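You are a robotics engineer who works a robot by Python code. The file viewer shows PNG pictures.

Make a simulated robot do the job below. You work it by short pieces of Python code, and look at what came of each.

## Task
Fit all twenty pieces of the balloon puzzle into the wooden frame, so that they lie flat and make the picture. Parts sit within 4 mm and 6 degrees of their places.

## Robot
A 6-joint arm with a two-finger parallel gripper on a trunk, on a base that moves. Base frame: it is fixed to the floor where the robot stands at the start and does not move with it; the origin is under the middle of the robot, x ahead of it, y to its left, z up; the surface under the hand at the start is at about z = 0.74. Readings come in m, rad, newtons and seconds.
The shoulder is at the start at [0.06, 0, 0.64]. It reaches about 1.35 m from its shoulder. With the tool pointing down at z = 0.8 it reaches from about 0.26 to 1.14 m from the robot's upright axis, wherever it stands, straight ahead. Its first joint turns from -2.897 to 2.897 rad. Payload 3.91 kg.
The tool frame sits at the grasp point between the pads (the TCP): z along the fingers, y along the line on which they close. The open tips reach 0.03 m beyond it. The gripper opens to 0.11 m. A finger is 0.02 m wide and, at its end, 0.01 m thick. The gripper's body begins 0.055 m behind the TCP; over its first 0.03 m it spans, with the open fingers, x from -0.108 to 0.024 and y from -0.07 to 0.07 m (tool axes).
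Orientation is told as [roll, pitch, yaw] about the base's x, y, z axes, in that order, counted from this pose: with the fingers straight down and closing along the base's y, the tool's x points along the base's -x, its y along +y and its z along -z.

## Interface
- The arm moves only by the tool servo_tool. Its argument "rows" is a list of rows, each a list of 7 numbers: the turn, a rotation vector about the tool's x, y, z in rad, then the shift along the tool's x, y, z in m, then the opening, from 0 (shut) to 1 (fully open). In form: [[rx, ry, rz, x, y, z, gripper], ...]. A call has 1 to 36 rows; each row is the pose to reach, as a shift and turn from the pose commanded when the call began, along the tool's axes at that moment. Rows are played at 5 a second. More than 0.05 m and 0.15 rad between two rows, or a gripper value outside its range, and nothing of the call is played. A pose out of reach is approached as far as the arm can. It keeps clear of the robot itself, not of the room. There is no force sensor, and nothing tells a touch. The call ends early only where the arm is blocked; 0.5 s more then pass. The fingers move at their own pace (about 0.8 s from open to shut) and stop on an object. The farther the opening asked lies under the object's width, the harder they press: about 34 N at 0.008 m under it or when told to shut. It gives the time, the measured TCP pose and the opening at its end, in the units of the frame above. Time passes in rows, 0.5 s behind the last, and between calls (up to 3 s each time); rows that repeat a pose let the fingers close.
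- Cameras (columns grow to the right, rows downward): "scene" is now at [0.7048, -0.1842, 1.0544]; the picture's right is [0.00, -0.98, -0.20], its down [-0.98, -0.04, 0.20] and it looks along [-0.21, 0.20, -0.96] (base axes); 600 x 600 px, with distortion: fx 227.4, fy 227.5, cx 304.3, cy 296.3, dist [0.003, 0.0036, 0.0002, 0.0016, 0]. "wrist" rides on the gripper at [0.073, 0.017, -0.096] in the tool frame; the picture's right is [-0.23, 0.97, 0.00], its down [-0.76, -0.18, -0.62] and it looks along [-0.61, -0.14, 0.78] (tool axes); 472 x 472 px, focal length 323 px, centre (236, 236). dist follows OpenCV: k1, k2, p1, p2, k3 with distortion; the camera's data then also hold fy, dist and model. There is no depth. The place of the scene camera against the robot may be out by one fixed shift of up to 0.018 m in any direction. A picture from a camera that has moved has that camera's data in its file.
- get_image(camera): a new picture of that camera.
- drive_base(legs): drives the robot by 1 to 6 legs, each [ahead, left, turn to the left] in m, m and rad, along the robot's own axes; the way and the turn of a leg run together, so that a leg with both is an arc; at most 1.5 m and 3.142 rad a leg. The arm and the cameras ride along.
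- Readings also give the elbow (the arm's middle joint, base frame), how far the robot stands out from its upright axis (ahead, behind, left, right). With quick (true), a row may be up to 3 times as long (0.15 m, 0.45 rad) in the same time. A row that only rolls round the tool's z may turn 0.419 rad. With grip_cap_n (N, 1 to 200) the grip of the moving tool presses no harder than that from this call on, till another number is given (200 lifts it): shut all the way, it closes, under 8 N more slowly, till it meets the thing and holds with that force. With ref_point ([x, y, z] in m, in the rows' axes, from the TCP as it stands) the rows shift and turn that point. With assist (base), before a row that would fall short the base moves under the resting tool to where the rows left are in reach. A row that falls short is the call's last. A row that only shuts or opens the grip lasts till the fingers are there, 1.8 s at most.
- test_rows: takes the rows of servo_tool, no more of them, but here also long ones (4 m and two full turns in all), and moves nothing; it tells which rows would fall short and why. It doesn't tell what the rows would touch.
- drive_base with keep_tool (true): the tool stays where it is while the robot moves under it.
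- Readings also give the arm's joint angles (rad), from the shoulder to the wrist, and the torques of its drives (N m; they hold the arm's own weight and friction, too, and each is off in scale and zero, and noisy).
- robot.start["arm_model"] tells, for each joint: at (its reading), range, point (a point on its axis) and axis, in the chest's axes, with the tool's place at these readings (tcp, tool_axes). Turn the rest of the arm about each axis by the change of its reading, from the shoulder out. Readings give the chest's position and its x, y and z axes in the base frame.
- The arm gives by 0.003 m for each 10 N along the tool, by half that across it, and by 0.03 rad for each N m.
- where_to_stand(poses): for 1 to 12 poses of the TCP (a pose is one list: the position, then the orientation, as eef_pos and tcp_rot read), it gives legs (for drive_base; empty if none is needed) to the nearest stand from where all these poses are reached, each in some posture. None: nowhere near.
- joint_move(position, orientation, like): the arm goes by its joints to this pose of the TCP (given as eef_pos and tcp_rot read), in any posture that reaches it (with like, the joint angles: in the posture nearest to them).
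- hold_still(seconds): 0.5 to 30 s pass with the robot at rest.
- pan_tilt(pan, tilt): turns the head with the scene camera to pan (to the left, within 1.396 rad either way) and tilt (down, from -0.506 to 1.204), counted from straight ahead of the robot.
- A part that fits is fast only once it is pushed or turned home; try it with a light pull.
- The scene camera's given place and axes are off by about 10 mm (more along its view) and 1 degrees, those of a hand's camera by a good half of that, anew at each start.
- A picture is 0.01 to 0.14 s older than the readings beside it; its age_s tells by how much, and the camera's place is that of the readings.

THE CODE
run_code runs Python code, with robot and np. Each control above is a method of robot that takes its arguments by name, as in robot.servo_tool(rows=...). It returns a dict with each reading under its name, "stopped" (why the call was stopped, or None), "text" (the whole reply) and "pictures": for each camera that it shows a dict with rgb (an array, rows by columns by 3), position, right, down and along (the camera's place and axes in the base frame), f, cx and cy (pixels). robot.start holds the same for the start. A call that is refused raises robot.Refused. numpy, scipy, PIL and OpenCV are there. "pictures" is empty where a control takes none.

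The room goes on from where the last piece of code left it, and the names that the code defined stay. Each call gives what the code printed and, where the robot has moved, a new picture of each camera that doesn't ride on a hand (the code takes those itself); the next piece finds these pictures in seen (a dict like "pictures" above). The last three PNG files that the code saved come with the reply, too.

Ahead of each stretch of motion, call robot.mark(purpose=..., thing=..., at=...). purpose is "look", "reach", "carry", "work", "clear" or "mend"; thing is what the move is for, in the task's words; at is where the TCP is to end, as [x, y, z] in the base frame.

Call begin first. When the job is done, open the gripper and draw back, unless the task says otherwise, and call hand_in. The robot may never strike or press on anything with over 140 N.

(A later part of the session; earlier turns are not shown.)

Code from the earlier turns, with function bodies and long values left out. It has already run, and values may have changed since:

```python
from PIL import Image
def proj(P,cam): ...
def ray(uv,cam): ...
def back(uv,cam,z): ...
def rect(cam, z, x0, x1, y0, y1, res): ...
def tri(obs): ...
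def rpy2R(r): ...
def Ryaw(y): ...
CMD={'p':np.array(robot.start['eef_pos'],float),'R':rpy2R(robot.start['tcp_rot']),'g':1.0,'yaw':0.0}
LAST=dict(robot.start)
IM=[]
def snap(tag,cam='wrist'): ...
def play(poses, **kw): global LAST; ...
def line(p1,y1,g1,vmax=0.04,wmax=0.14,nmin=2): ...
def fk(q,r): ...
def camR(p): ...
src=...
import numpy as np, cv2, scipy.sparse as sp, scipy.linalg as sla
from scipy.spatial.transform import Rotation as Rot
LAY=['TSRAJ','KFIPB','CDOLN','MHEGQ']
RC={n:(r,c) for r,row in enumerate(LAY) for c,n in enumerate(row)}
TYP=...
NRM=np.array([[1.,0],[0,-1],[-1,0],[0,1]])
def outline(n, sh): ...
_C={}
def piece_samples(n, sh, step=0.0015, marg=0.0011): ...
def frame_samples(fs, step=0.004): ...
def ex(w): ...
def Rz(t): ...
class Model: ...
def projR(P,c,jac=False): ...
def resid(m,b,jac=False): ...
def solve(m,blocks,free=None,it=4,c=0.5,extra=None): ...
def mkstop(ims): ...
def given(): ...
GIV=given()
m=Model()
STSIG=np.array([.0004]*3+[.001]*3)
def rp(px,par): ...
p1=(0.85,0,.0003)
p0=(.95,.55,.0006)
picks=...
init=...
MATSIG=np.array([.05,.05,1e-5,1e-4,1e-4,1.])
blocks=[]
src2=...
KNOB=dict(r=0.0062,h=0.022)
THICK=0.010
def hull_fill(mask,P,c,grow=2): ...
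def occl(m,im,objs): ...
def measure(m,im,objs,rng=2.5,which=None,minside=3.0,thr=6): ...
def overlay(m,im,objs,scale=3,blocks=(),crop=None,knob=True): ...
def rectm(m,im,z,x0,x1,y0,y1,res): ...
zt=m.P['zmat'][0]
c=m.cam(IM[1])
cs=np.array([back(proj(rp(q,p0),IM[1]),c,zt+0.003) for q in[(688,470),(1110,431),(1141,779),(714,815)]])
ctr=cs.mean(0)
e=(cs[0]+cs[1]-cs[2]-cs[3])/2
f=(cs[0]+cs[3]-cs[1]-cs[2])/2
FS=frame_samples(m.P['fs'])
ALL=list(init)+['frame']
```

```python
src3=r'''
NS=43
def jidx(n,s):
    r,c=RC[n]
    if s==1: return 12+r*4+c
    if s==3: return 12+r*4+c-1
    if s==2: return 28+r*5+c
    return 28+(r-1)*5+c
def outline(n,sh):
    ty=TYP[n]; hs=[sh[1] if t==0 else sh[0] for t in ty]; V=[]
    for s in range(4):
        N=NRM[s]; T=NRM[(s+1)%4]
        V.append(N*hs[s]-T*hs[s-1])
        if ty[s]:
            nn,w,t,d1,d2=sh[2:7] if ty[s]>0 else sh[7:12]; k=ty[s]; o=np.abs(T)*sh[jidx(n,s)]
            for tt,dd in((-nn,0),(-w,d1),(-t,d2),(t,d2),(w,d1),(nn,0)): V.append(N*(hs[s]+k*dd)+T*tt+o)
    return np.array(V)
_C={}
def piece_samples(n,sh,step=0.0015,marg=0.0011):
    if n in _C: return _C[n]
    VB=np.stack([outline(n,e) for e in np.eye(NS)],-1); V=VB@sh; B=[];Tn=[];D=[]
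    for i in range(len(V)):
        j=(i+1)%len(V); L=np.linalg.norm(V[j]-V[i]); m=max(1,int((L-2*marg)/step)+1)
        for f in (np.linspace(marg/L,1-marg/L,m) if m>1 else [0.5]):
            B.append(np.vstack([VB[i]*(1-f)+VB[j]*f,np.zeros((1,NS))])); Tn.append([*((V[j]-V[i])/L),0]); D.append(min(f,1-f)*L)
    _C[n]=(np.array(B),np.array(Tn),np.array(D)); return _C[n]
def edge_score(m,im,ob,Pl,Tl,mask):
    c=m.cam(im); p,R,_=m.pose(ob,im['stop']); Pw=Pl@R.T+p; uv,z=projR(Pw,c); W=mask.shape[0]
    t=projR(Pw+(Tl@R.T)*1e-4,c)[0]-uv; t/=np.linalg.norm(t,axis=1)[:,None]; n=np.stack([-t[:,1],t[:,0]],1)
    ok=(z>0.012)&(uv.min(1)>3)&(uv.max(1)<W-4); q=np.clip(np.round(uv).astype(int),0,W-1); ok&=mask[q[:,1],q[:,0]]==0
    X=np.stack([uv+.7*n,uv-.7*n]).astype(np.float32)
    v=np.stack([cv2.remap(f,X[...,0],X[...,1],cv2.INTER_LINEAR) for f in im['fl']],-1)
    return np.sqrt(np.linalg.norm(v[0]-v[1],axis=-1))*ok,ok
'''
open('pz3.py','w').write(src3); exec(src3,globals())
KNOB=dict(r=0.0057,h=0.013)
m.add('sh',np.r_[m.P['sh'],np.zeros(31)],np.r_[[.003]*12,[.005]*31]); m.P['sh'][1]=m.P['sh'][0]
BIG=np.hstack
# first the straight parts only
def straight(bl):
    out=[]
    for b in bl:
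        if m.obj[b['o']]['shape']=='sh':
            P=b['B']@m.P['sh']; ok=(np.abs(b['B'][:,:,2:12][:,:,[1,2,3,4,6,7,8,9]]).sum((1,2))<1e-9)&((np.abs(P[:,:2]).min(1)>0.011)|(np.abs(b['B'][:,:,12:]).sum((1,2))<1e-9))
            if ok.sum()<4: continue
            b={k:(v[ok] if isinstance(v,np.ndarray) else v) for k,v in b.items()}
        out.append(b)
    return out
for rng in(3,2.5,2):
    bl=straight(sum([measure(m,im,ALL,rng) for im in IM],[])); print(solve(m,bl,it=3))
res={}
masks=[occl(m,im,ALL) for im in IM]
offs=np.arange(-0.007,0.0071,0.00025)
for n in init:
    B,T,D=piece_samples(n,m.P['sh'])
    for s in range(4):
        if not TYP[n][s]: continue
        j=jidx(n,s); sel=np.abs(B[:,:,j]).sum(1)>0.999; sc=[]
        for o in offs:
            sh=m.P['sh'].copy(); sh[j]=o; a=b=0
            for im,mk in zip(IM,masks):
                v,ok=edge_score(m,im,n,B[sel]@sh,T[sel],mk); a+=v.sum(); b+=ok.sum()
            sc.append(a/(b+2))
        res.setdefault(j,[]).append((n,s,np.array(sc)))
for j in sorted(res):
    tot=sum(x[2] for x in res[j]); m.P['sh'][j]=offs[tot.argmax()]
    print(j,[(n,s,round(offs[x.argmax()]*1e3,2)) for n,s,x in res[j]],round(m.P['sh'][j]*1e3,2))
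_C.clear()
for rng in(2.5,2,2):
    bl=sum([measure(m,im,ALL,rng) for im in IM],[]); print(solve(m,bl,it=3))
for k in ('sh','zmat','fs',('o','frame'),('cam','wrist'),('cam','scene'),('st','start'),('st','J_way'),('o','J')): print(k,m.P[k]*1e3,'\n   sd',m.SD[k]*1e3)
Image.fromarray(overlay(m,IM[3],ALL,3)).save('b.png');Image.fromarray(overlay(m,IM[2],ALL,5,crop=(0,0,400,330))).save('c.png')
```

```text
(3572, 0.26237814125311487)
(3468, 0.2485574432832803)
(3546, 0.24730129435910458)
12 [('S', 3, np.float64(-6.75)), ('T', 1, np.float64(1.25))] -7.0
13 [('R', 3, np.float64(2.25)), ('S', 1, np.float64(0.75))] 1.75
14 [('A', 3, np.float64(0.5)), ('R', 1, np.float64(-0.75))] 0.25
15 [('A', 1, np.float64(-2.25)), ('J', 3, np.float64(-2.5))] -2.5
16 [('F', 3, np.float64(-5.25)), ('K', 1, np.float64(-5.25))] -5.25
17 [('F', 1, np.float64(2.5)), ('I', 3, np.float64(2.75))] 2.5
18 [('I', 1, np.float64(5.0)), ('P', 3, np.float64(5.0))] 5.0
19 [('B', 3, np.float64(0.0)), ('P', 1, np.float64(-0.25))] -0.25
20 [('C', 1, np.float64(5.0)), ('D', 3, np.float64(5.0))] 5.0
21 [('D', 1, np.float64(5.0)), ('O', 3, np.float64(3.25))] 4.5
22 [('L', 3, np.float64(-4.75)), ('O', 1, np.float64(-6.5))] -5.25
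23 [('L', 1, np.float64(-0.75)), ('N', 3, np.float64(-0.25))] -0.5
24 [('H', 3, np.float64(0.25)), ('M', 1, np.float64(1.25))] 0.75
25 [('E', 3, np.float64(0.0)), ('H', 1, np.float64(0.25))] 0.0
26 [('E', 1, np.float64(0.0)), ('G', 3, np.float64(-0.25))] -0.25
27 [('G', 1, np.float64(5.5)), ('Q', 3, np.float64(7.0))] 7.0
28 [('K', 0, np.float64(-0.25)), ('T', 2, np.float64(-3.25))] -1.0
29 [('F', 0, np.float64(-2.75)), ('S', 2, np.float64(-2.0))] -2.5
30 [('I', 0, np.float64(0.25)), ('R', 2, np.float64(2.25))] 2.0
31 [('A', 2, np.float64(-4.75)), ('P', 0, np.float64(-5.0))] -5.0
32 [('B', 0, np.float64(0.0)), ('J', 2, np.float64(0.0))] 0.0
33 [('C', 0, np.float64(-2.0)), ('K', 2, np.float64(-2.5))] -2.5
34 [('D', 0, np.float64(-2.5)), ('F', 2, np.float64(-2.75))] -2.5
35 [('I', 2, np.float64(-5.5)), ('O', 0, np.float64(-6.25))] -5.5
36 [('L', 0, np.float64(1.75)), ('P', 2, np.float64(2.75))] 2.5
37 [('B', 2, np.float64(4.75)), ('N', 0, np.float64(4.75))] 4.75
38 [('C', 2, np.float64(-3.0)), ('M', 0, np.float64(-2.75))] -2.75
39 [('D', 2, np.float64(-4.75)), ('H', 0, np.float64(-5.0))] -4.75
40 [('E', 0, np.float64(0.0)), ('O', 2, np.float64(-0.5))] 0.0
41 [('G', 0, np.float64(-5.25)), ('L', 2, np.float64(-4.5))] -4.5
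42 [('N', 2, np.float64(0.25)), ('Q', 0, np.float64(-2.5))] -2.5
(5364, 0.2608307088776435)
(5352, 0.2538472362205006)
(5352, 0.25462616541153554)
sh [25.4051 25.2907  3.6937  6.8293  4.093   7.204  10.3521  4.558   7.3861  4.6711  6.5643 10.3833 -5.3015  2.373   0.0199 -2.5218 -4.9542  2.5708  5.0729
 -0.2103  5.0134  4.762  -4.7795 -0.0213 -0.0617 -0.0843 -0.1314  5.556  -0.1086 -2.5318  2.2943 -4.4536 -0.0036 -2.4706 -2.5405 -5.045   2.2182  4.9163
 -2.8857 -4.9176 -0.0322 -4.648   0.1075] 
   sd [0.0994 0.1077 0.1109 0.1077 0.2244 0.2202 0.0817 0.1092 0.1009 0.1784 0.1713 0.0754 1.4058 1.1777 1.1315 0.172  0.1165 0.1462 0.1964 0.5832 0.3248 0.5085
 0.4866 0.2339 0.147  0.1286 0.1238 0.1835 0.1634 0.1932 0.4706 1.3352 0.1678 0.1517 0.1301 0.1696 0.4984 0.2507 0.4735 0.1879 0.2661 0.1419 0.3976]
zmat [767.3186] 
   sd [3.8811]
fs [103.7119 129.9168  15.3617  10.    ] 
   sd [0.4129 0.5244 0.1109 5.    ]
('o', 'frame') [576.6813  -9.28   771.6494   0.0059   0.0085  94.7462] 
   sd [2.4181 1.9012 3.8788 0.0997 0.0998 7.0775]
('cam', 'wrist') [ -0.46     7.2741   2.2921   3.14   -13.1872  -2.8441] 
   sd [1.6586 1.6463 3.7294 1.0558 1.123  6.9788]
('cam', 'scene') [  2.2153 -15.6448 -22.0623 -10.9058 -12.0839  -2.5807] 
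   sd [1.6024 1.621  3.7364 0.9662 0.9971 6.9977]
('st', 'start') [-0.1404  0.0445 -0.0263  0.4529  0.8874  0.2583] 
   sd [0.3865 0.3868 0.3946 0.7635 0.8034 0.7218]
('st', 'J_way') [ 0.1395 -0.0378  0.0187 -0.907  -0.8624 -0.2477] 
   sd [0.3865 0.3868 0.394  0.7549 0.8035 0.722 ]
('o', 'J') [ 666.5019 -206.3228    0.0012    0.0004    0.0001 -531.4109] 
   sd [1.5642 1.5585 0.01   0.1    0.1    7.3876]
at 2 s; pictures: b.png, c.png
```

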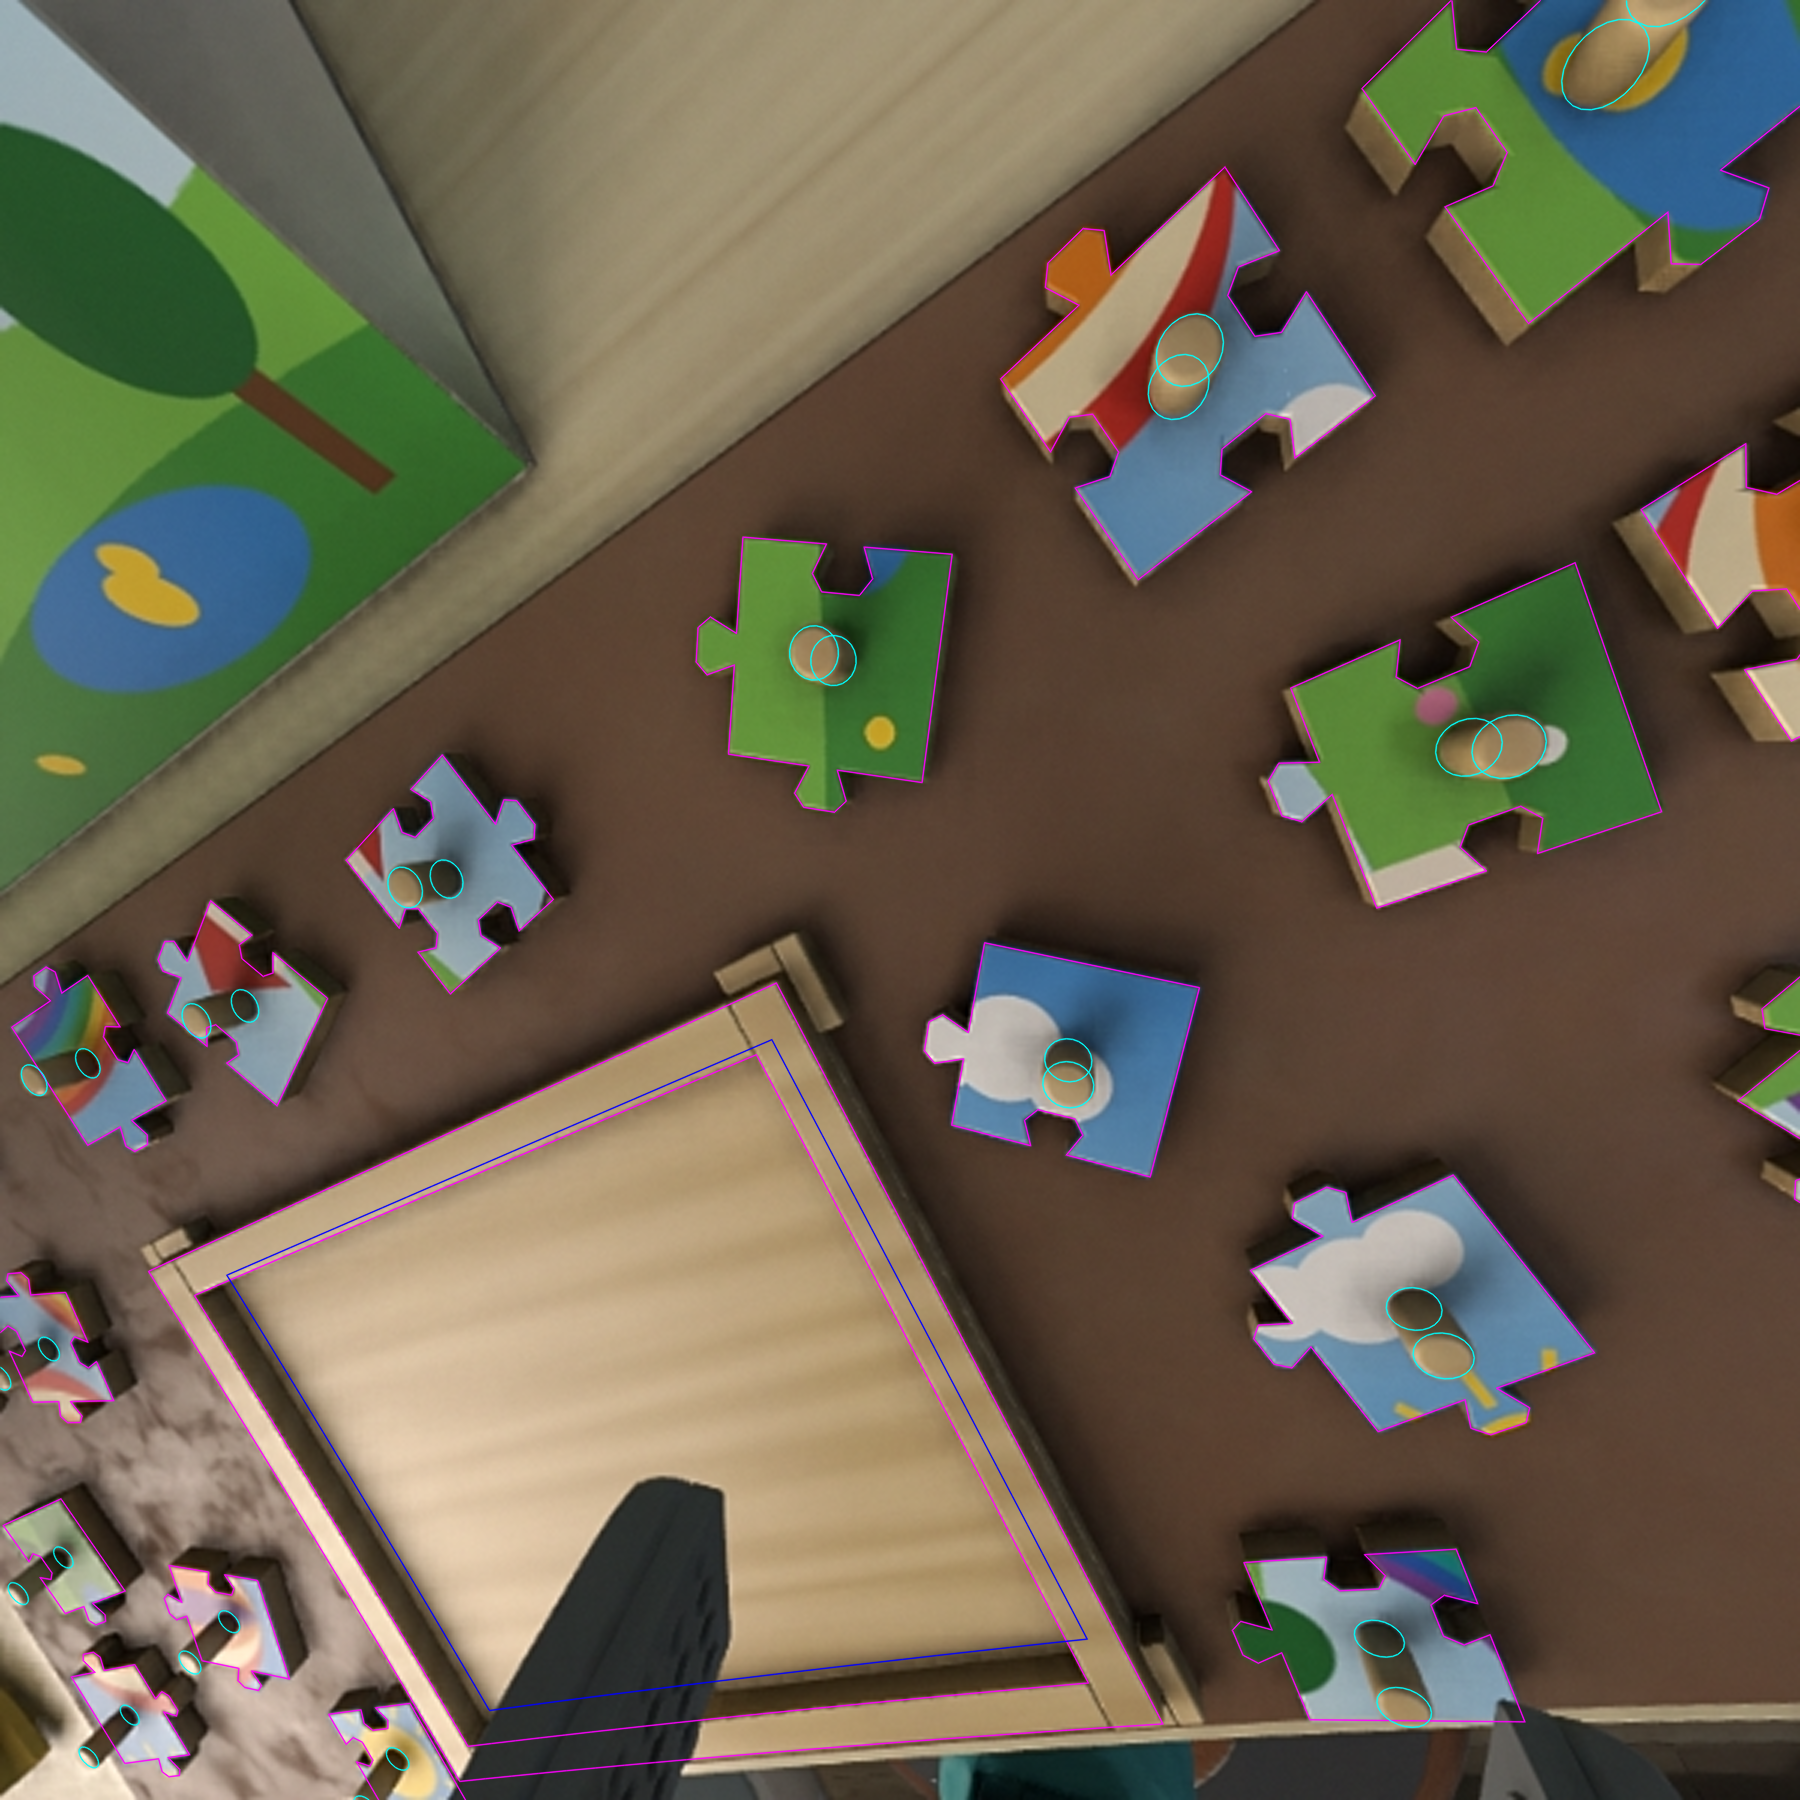

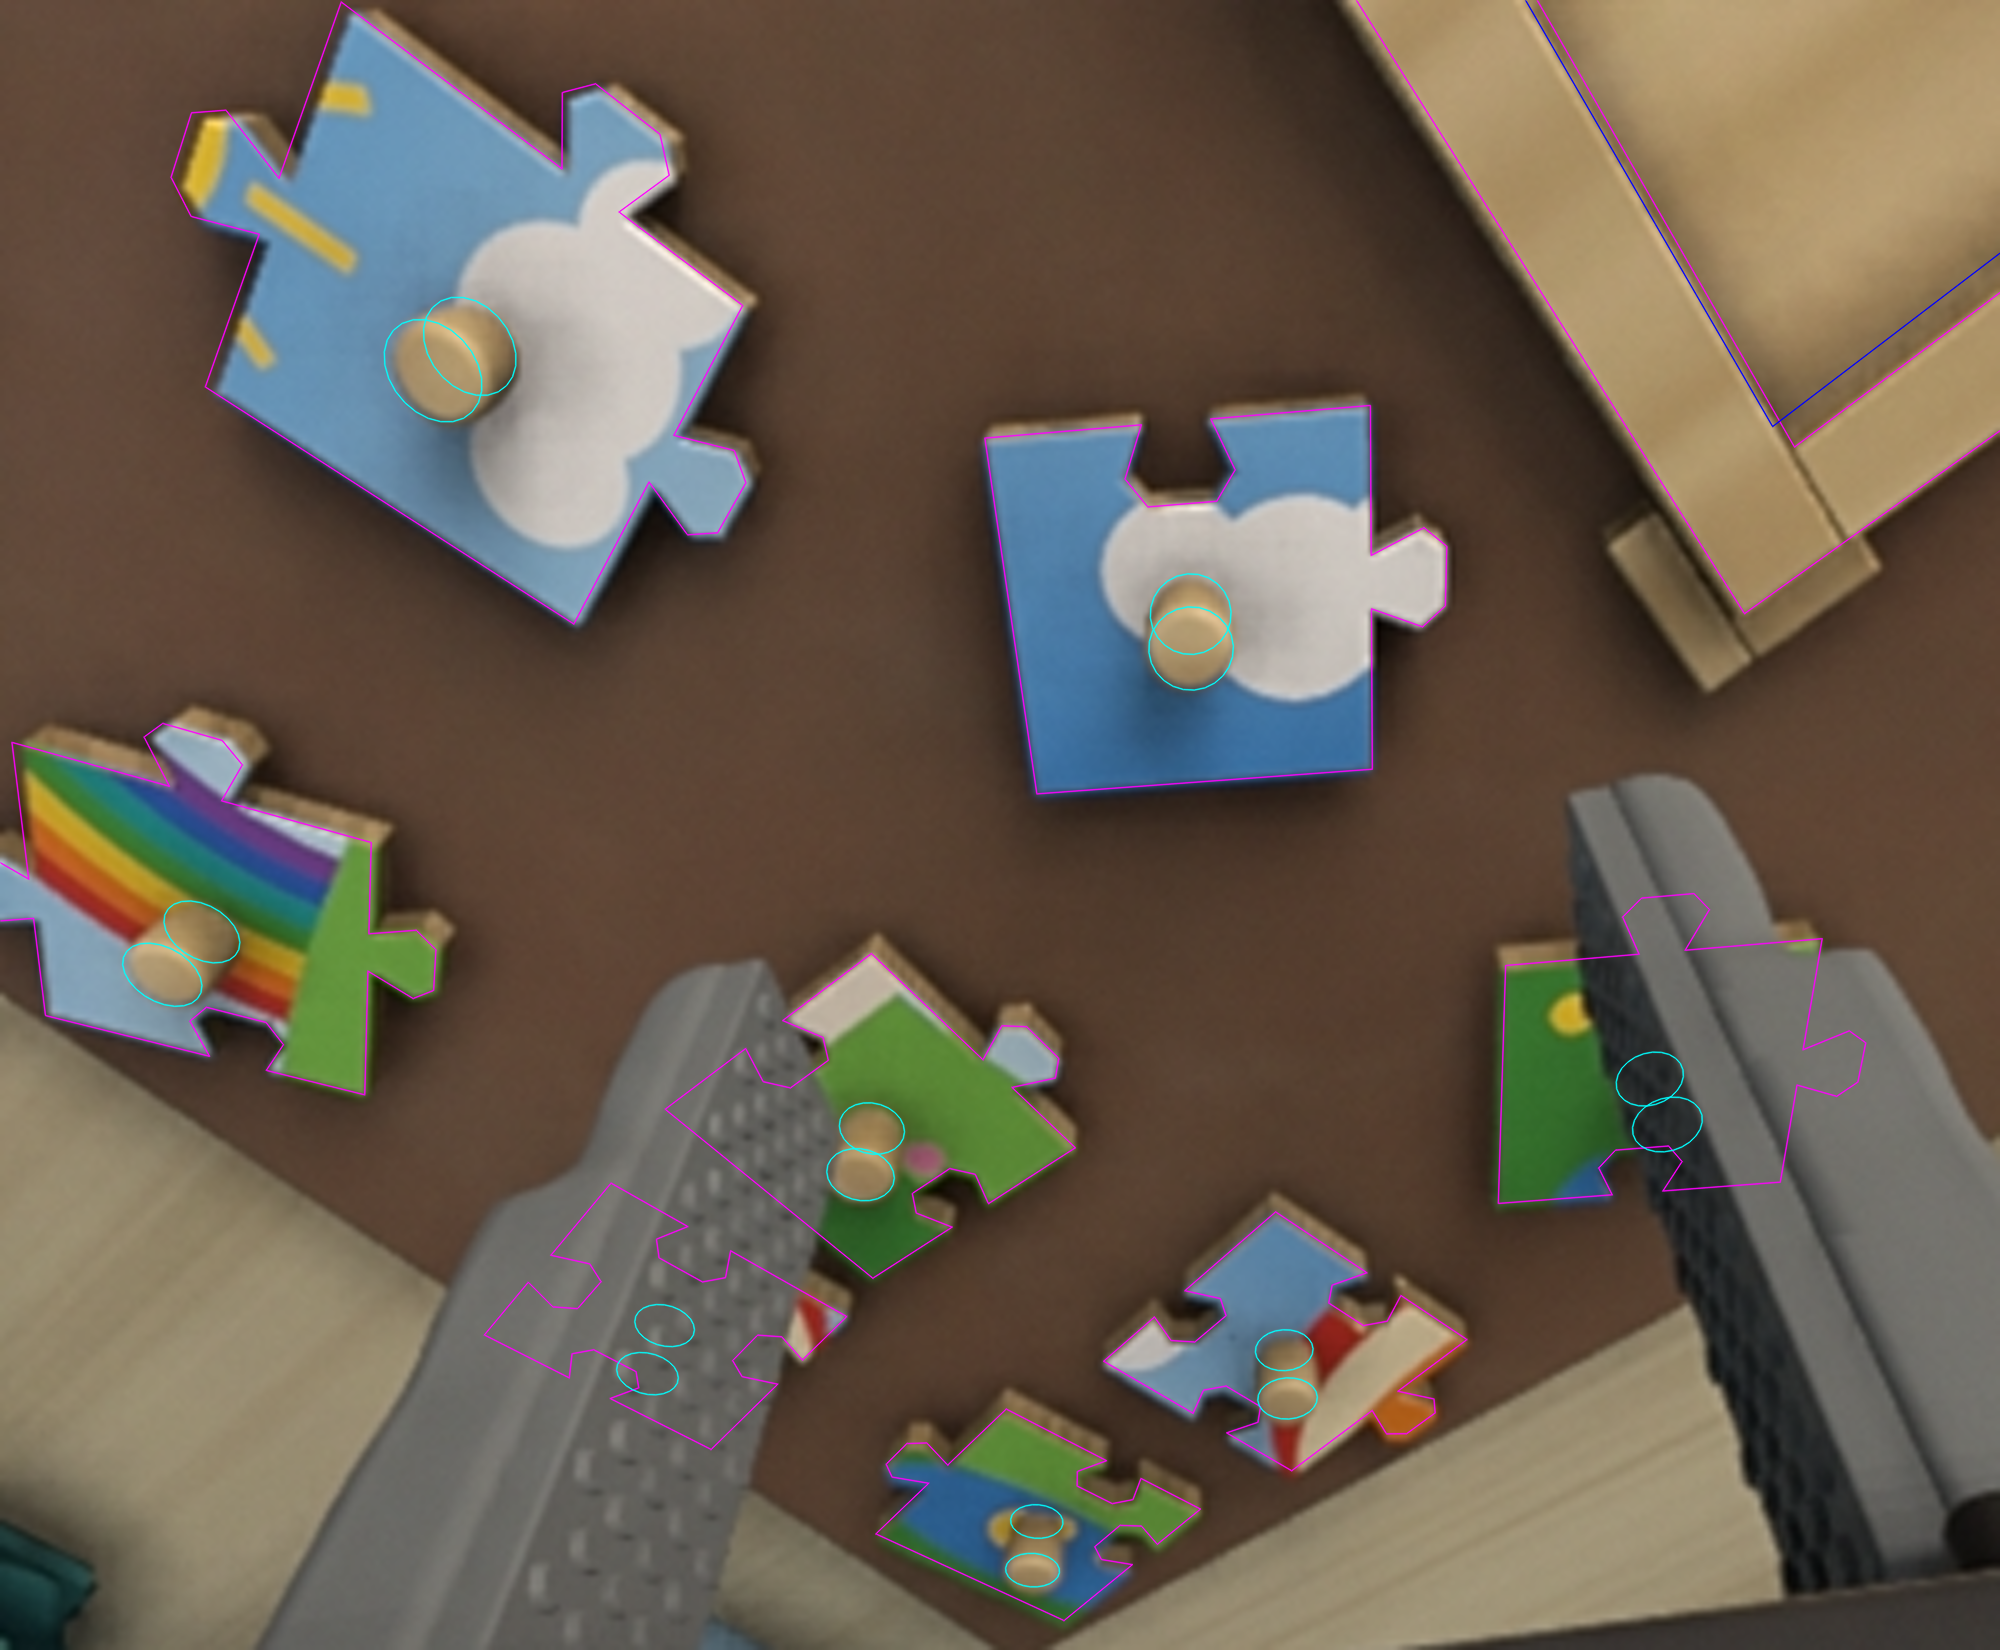

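```python
src4=r'''
def _cam(m,im):
    p,R=m.tool(im['stop']); t,Q=m.mount[im['cam']]; d=m.P['cam',im['cam']]; k=m.P['K',im['cam']]
    Rc=R@ex(d[3:])@Q; dist=np.array(im.get('dist',np.zeros(5)),float); dist[0]+=k[3]; dist[1]+=k[4]
    c=dict(f=im['f']*(1+k[0]),fy=im.get('fy',im['f'])*(1+k[0]),cx=im['cx']+k[1],cy=im['cy']+k[2],dist=dist,rgb=im['rgb'])
    c.update(position=p+R@(t+d[:3]),right=Rc[:,0],down=Rc[:,1],along=Rc[:,2],R=Rc); return c
Model.cam=_cam
def resid(m,b,jac=False):
    im=b['im'];o=b['o'];c=m.cam(im); p,R,H=m.pose(o,im['stop']); sk=m.obj[o]['shape']
    Pw=(b['B']@m.P[sk]+b.get('off',0))@R.T+p
    uv,z,Ju,Jv=projR(Pw,c,True); r=((uv-b['uv'])*b['n']).sum(1)
    if 'sg' in b: r=r+m.P['eb',im['cam']][0]*b['sg']
    if not jac: return r
    g=Ju*b['n'][:,:1]+Jv*b['n'][:,1:]; tp,tR=m.tool(im['stop']); J={}
    J['o',o]=np.hstack([g@H,np.cross(Pw-p,g)@H])
    if m.obj[o].get('lev'): J[m.obj[o]['lev']]=(g@H)[:,2:3]
    J[sk]=np.einsum('ni,nij->nj',g@R,b['B'])
    J['cam',im['cam']]=-np.hstack([g@tR,np.cross(Pw-c['position'],g)@tR])
    q=uv-[c['cx'],c['cy']]; qn=(q*b['n']).sum(1); r2=(q**2).sum(1)/c['f']**2
    J['K',im['cam']]=np.stack([qn,b['n'][:,0],b['n'][:,1],qn*r2,qn*r2*r2],1)
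    if 'sg' in b: J['eb',im['cam']]=b['sg'][:,None]
    if not m.obj[o].get('hand'): J['st',im['stop']]=-np.hstack([g,np.cross(Pw-tp,g)])
    return r,J
'''
open('pz4.py','w').write(src4); exec(src4,globals())
# edge bias towards the dark side (blur in linear light)
src2=src2.replace("out.append(dict(im=im,o=ob,B=B[ok]","lum=pr.mean(-1)+8; li=lum[i,np.clip(j+2-6,0,lum.shape[1]-1)]; lo=lum[i,np.clip(j+2+6,0,lum.shape[1]-1)]; sg=(li-lo)/(li+lo)\n        out.append(dict(sg=sg[ok],im=im,o=ob,B=B[ok]").replace("KNOB=dict(r=0.0062,h=0.022)","KNOB=dict(r=0.0057,h=0.013)")
exec(src2,globals())
m.add(('K','wrist'),np.zeros(5),np.array([.02,3,3,.1,.05])); m.add(('K','scene'),np.zeros(5),np.array([.004,1,1,.005,.002]))
m.add(('eb','wrist'),[0.],1); m.add(('eb','scene'),[0.],1)
for rng in(3,2.5,2,2):
    bl=sum([measure(m,im,ALL,rng) for im in IM],[]); print(solve(m,bl,it=3))
def rep(*ks):
    for k in ks: 
        f=1 if k[0] in('K','eb') else 1e3
        print(k,np.round(m.P[k]*f,3)[:12],' sd',np.round(m.SD[k]*f,3)[:12] if k in m.SD else '')
rep('sh','zmat','fs',('o','frame'),('cam','wrist'),('cam','scene'),('K','wrist'),('K','scene'),('eb','wrist'),('eb','scene'),('st','start'),('st','J_way'),('o','J'))
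for im in IM:
    r=np.concatenate([resid(m,b) for b in bl if b['im'] is im]); print(im['tag'],im['cam'],len(r),np.median(abs(r))*1.48)
Image.fromarray(overlay(m,IM[2],ALL,4,crop=(0,0,472,330))).save('c.png')
```

```text
(5378, 0.1435924048312276)
(5438, 0.1452939480671198)
<string>:41: RuntimeWarning: invalid value encountered in cast
(5433, 0.14339792682065677)
(5432, 0.1399889215057183)
sh [25.091 25.068  3.53   6.57   4.164  7.222 10.316  4.694  7.436  4.6    6.397 10.26 ]  sd [0.116 0.123 0.108 0.1   0.187 0.187 0.078 0.112 0.102 0.171 0.167 0.074]
zmat [763.641]  sd [3.896]
fs [102.572 127.997  15.002  10.   ]  sd [0.461 0.592 0.118 5.   ]
('o', 'frame') [577.934 -14.09  768.474   0.005  -0.     99.054]  sd [2.409 1.919 3.893 0.1   0.1   7.098]
('cam', 'wrist') [-1.074  6.932  1.781  9.008 -7.464 -2.578]  sd [1.682 1.664 3.73  1.559 2.817 6.988]
('cam', 'scene') [  0.342 -16.463 -19.102 -12.396 -11.734  -4.397]  sd [1.68  1.646 3.752 1.152 1.134 7.031]
('K', 'wrist') [ 0.019 -1.306  1.567  0.003  0.001]  sd [0.002 0.509 0.969 0.006 0.007]
('K', 'scene') [ 0.012 -1.59  -1.039  0.     0.   ]  sd [0.002 0.353 0.491 0.001 0.   ]
('eb', 'wrist') [0.766]  sd [0.096]
('eb', 'scene') [0.241]  sd [0.075]
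('st', 'start') [-0.115  0.064  0.008  0.064 -0.041  0.322]  sd [0.387 0.387 0.395 0.774 0.815 0.722]
('st', 'J_way') [ 0.114 -0.053 -0.013 -0.242 -0.024 -0.309]  sd [0.387 0.387 0.394 0.775 0.805 0.722]
('o', 'J') [ 666.974 -207.902    0.      -0.      -0.001 -529.396]  sd [1.577 1.571 0.01  0.1   0.1   7.399]
start wrist 840 0.14132694775055848
start scene 1948 0.13479454028099122
J_way wrist 799 0.13503038680224294
J_way scene 1845 0.15149161960605761
at 2 s; pictures: c.png
```

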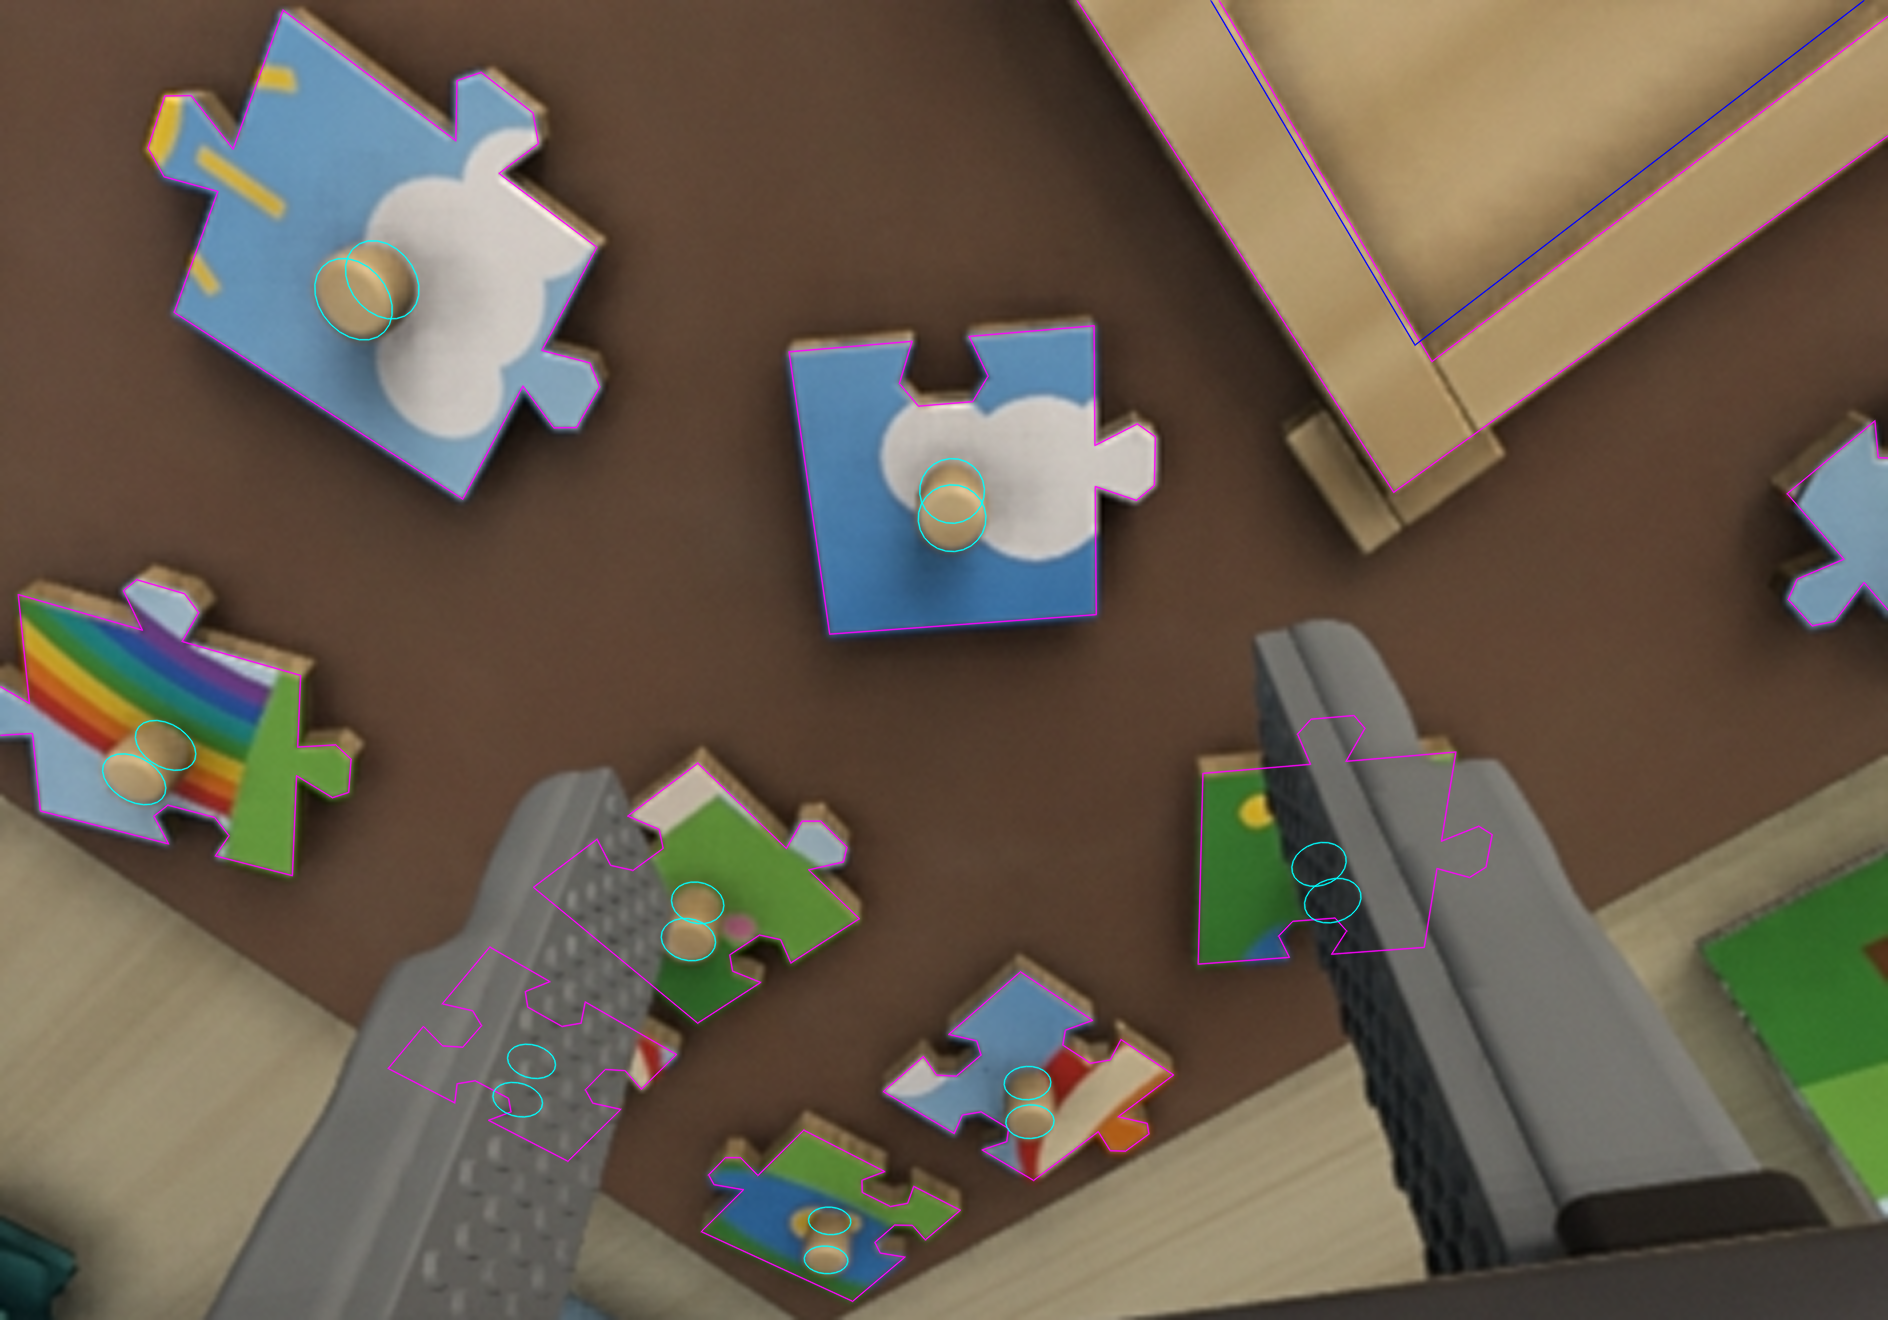

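```python
m.SIG['K','scene']=np.array([.02,3,3,.002,.001]); m.SIG['K','wrist']=np.array([.02,3,3,.003,.001])
for rng in(2,2):
    bl=sum([measure(m,im,ALL,rng) for im in IM],[]); print(solve(m,bl,it=3))
rep('sh','zmat','fs',('o','frame'),('cam','wrist'),('cam','scene'),('K','wrist'),('K','scene'),('o','J'))
def fing(im,crop,scale=10):
    c=m.cam(im); tp,tR=m.tool(im['stop']); x0,y0,x1,y1=crop
    I=cv2.resize(im['rgb'][y0:y1,x0:x1],None,fx=scale,fy=scale,interpolation=cv2.INTER_CUBIC); I=(255*(I/255.)**0.7).astype(np.uint8)
    for s in(1,-1):
        P=np.array([[.01,s*im['opening']/2,-.02],[.01,s*im['opening']/2,.03],[-.01,s*im['opening']/2,.03],[-.01,s*im['opening']/2,-.02]])
        uv=projR(P@tR.T+tp,c)[0]; cv2.polylines(I,[np.round((uv-[x0,y0]+.5)*scale-.5).astype(np.int32)],False,(255,0,0),1)
    return I
A=np.vstack([np.hstack([fing(IM[0],(60,190,140,270)),fing(IM[0],(350,130,430,210))]),np.hstack([fing(IM[2],(110,180,190,260)),fing(IM[2],(290,140,370,220))])])
Image.fromarray(A).save('a.png')
Image.fromarray(fing(IM[3],(130,470,600,600),4)).save('b.png')
```

```text
(5429, 0.13765983929660816)
(5439, 0.1381173684930293)
sh [24.983 24.936  3.511  6.543  4.152  7.189 10.274  4.66   7.404  4.574  6.36  10.214]  sd [0.123 0.131 0.107 0.099 0.186 0.185 0.078 0.111 0.102 0.169 0.168 0.076]
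zmat [763.832]  sd [3.895]
fs [102.104 127.397  14.952  10.   ]  sd [0.486 0.62  0.119 5.   ]
('o', 'frame') [578.435 -14.844 768.622   0.004  -0.001  99.319]  sd [2.409 1.922 3.892 0.1   0.1   7.096]
('cam', 'wrist') [ -1.117   7.028   1.813   9.718 -10.591  -2.616]  sd [1.684 1.662 3.73  1.56  2.756 6.989]
('cam', 'scene') [  1.009 -16.212 -19.363 -13.534 -11.206  -4.642]  sd [1.712 1.646 3.751 1.228 1.181 7.031]
('K', 'wrist') [ 0.022 -1.439  2.996  0.002  0.   ]  sd [0.002 0.499 1.016 0.002 0.001]
('K', 'scene') [ 0.016 -2.168 -0.287 -0.     0.   ]  sd [0.002 0.399 0.608 0.001 0.   ]
('o', 'J') [ 667.069 -207.745    0.      -0.      -0.001 -529.506]  sd [1.577 1.575 0.01  0.1   0.1   7.395]
at 2 s; pictures: a.png, b.png
```

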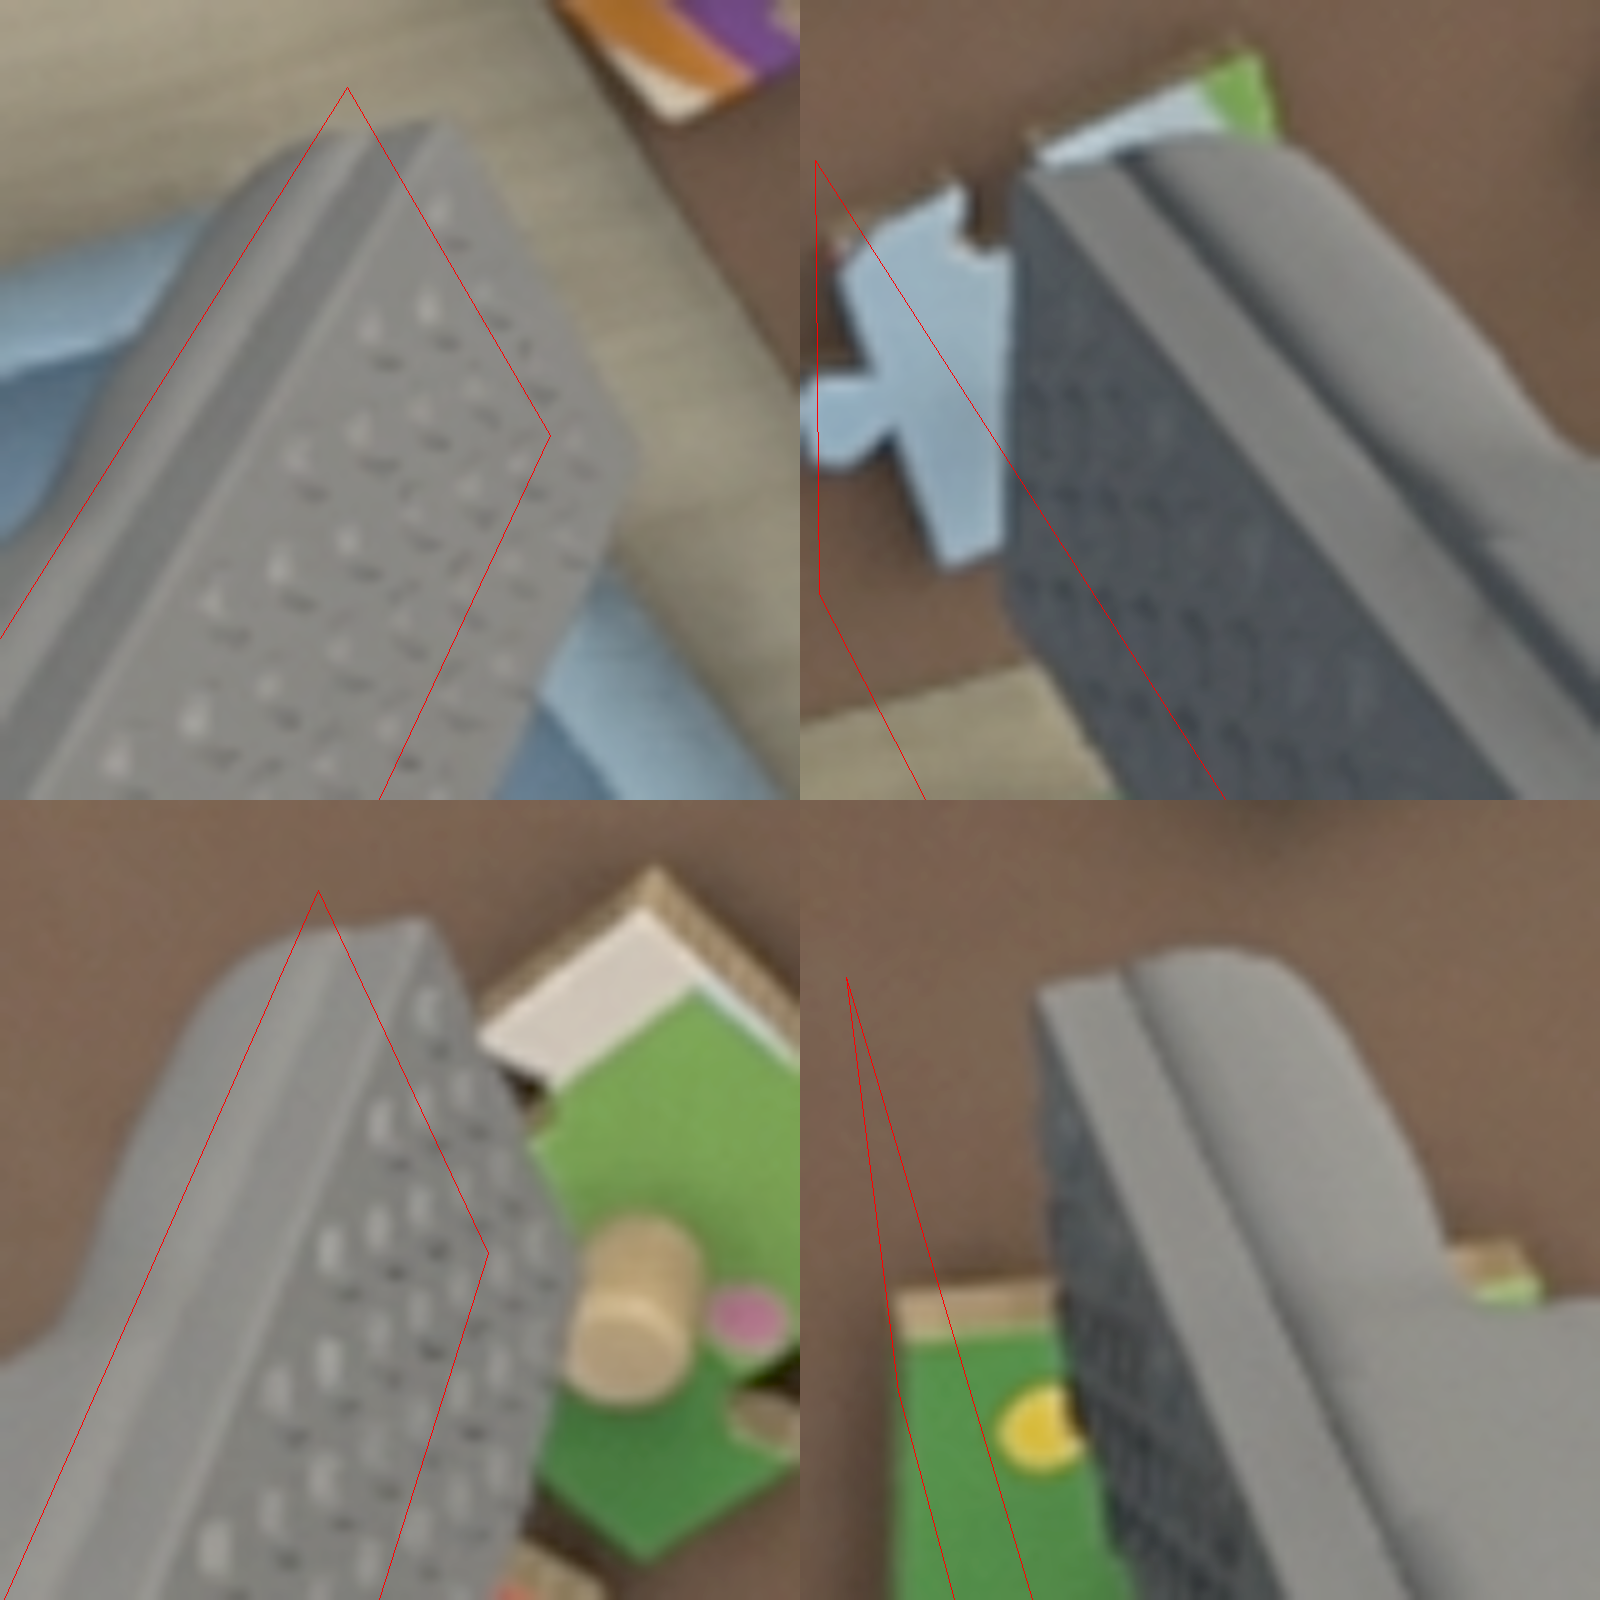

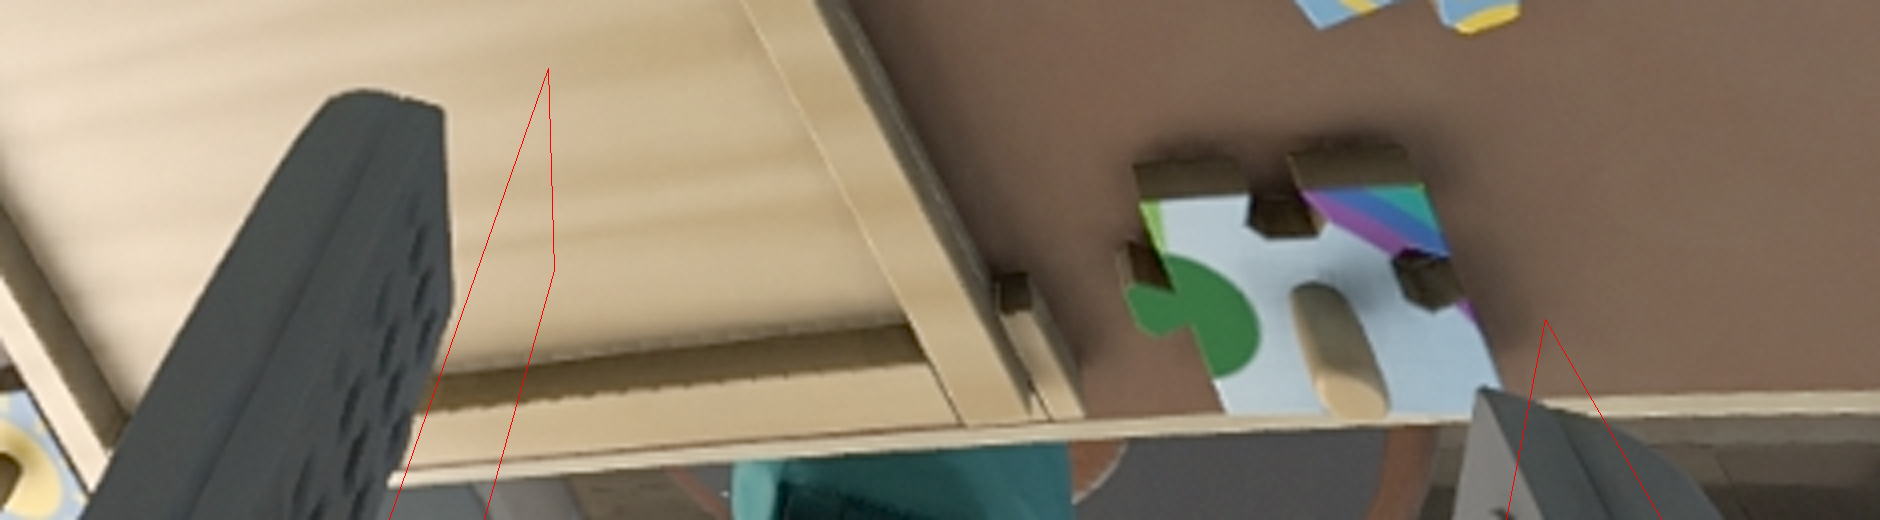

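```python
m.obj['fing']=dict(shape='fg',hand=True); m.add(('o','fing'),np.zeros(6),1e-6); m.add('fg',[0.01,0.03,0.0,1.0],np.array([.001,.0005,.0005,1e-6]))
def fblock(im,pts):
    B=[];uv=[];nn=[]
    for sx,sy,u,v in pts:   # tool x sign, tool y sign
        b=np.zeros((3,4)); b[0,0]=-sx; b[2,1]=-1; b[1,2]=sy; b[1,3]=sy*im['opening']/2
        B+=[b,b];uv+=[(u,v)]*2;nn+=[[1,0],[0,1]]
    return dict(im=im,o='fing',B=np.array(B),uv=np.array(uv),n=np.array(nn,float),w=np.ones(len(B))*2)
FB=[fblock(IM[0],[(1,-1,103.55,201.55),(-1,-1,123.65,235.05),(1,1,371.05,146.75),(-1,1,369.85,190.05)]),
    fblock(IM[2],[(1,-1,152.25,191.05),(-1,-1,168.05,225.75),(1,1,312.75,158.55)]),
    fblock(IM[3],[(-1,1,240.4,496.6),(1,1,243.1,545.9),(-1,-1,499.4,566.1)])]
STSIG=np.array([.0012]*3+[.001]*3)
for t in('start','J_way'): m.SIG['st',t]=STSIG
print(solve(m,bl+FB,it=4,c=20))
for rng in(2,2):
    bl=sum([measure(m,im,ALL,rng) for im in IM],[]); print(solve(m,bl+FB,it=3))
rep('sh','zmat','fs','fg',('o','frame'),('cam','wrist'),('cam','scene'),('K','wrist'),('K','scene'),('o','J'),('st','start'),('st','J_way'))
for b in FB: print(resid(m,b))
print(m.tool('start')[0],m.tool('J_way')[0])
c0,c1,c2,c3=[m.cam(i) for i in IM[:4]]
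print('lid corner',tri([(np.array([906,376])/3,c1),(np.array([528,466])/3,c3),(np.array([1277,712])/3,c2),(np.array([650,449])/2,c0)]))
print('trunk foot',tri([(np.array([822,356])/3,c1),(np.array([386,484])/3,c3),(np.array([699,457])/2,c0)]))
print('trunk top',tri([(np.array([799,276])/3,c1),(np.array([246,381])/3,c3),(np.array([708,493])/2,c0)]))
print('hill edge',tri([(np.array([860,183])/3,c1),(np.array([197,166])/3,c3),(np.array([673,521])/2,c0)]))
print('lid left',back(np.array([301,512])/3,c1,0.753))
```

```text
(5459, 0.14469928451390462)
(5349, 0.13617612209050411)
(5374, 0.13716015329104408)
sh [25.072 25.024  3.511  6.564  4.152  7.222 10.312  4.683  7.434  4.596  6.395 10.255]  sd [0.164 0.167 0.109 0.104 0.188 0.189 0.091 0.115 0.108 0.172 0.171 0.089]
zmat [759.164]  sd [1.572]
fs [102.515 127.888  14.999  10.   ]  sd [0.664 0.837 0.136 5.   ]
fg [   9.643   29.936    0.586 1000.   ]  sd [0.143 0.496 0.264 0.001]
('o', 'frame') [576.97  -20.142 763.96    0.005  -0.001 100.315]  sd [1.114 1.522 1.556 0.1   0.1   2.744]
('cam', 'wrist') [ -1.031   0.89    5.251   9.728 -10.386  -3.611]  sd [0.489 0.317 0.924 1.55  2.769 2.584]
('cam', 'scene') [  0.469 -22.328 -15.454 -13.513 -11.109  -5.512]  sd [0.594 0.262 0.623 1.183 1.179 2.58 ]
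('K', 'wrist') [ 0.022 -1.336  3.018  0.002  0.   ]  sd [0.002 0.51  1.016 0.002 0.001]
('K', 'scene') [ 0.016 -2.175 -0.376 -0.     0.   ]  sd [0.002 0.397 0.602 0.001 0.   ]
('o', 'J') [ 666.147 -213.698    0.      -0.      -0.001 -528.547]  sd [0.92  0.882 0.01  0.1   0.1   3.476]
('st', 'start') [-1.342  0.33   0.254  0.027 -0.038  0.378]  sd [0.869 0.858 0.977 0.763 0.815 0.722]
('st', 'J_way') [ 1.345 -0.171 -0.266 -0.331 -0.098 -0.373]  sd [0.869 0.858 0.972 0.752 0.801 0.722]
[ 0.0854 -0.5628 -0.7066  0.1278  0.5969  0.1517  0.334  -0.2162]
[-0.1678  0.1749 -0.0522  1.1694 -0.0744  0.2692]
[ 0.6111  0.0147  0.4307  0.5913 -0.8056 -0.1737]
[ 0.6197 -0.2098  1.0479] [ 0.6586 -0.21    0.9008]
lid corner [ 0.8575 -0.1326  0.7485]
trunk foot [ 0.863  -0.1001  0.7604]
trunk top [ 0.876  -0.1003  0.7862]
hill edge [ 0.8897 -0.1278  0.8005]
lid left [0.8217 0.1894 0.753 ]
at 2 s; pictures: none, as the robot has not moved
```

```python
def stop(tag):
    ims=[snap(tag,'wrist'),snap(tag,'scene')]
    for p in ims: p['stop']=tag
    m.stops[tag]=mkstop(ims); m.add(('st',tag),np.zeros(6),STSIG)
    return ims
OFF=m.tool('J_way')[0]-CMD['p']
tgt=np.array([0.666,-0.2137,0.812])
r=play(line(tgt-OFF,np.radians(-30),0.30,vmax=0.03))
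ims=stop('J_pre')
print(m.stops['J_pre'][0],[ (p['position']-m.stops['J_pre'][1]@GIV[p['cam']][0]) for p in ims],fk(LAST['joint angles'],LAST))
Image.fromarray(overlay(m,ims[0],ALL,3)).save('a.png');Image.fromarray(overlay(m,ims[1],ALL,2)).save('b.png')
```

```text
t 3.7 pos [0.6647, -0.2135, 0.8126] rot [0.004, -0.001, -0.523] open 0.0328 err mm [-2.7  3.2  1.4] stopped None
[ 0.6646 -0.2141  0.8129] [array([ 0.664 , -0.214 ,  0.8136]), array([ 0.6651, -0.2148,  0.8126])] (array([ 0.6632, -0.2124,  0.8143]), array([ 0.0048, -0.002 , -0.5242]))
at 4 s; pictures: scene, a.png, b.png
```

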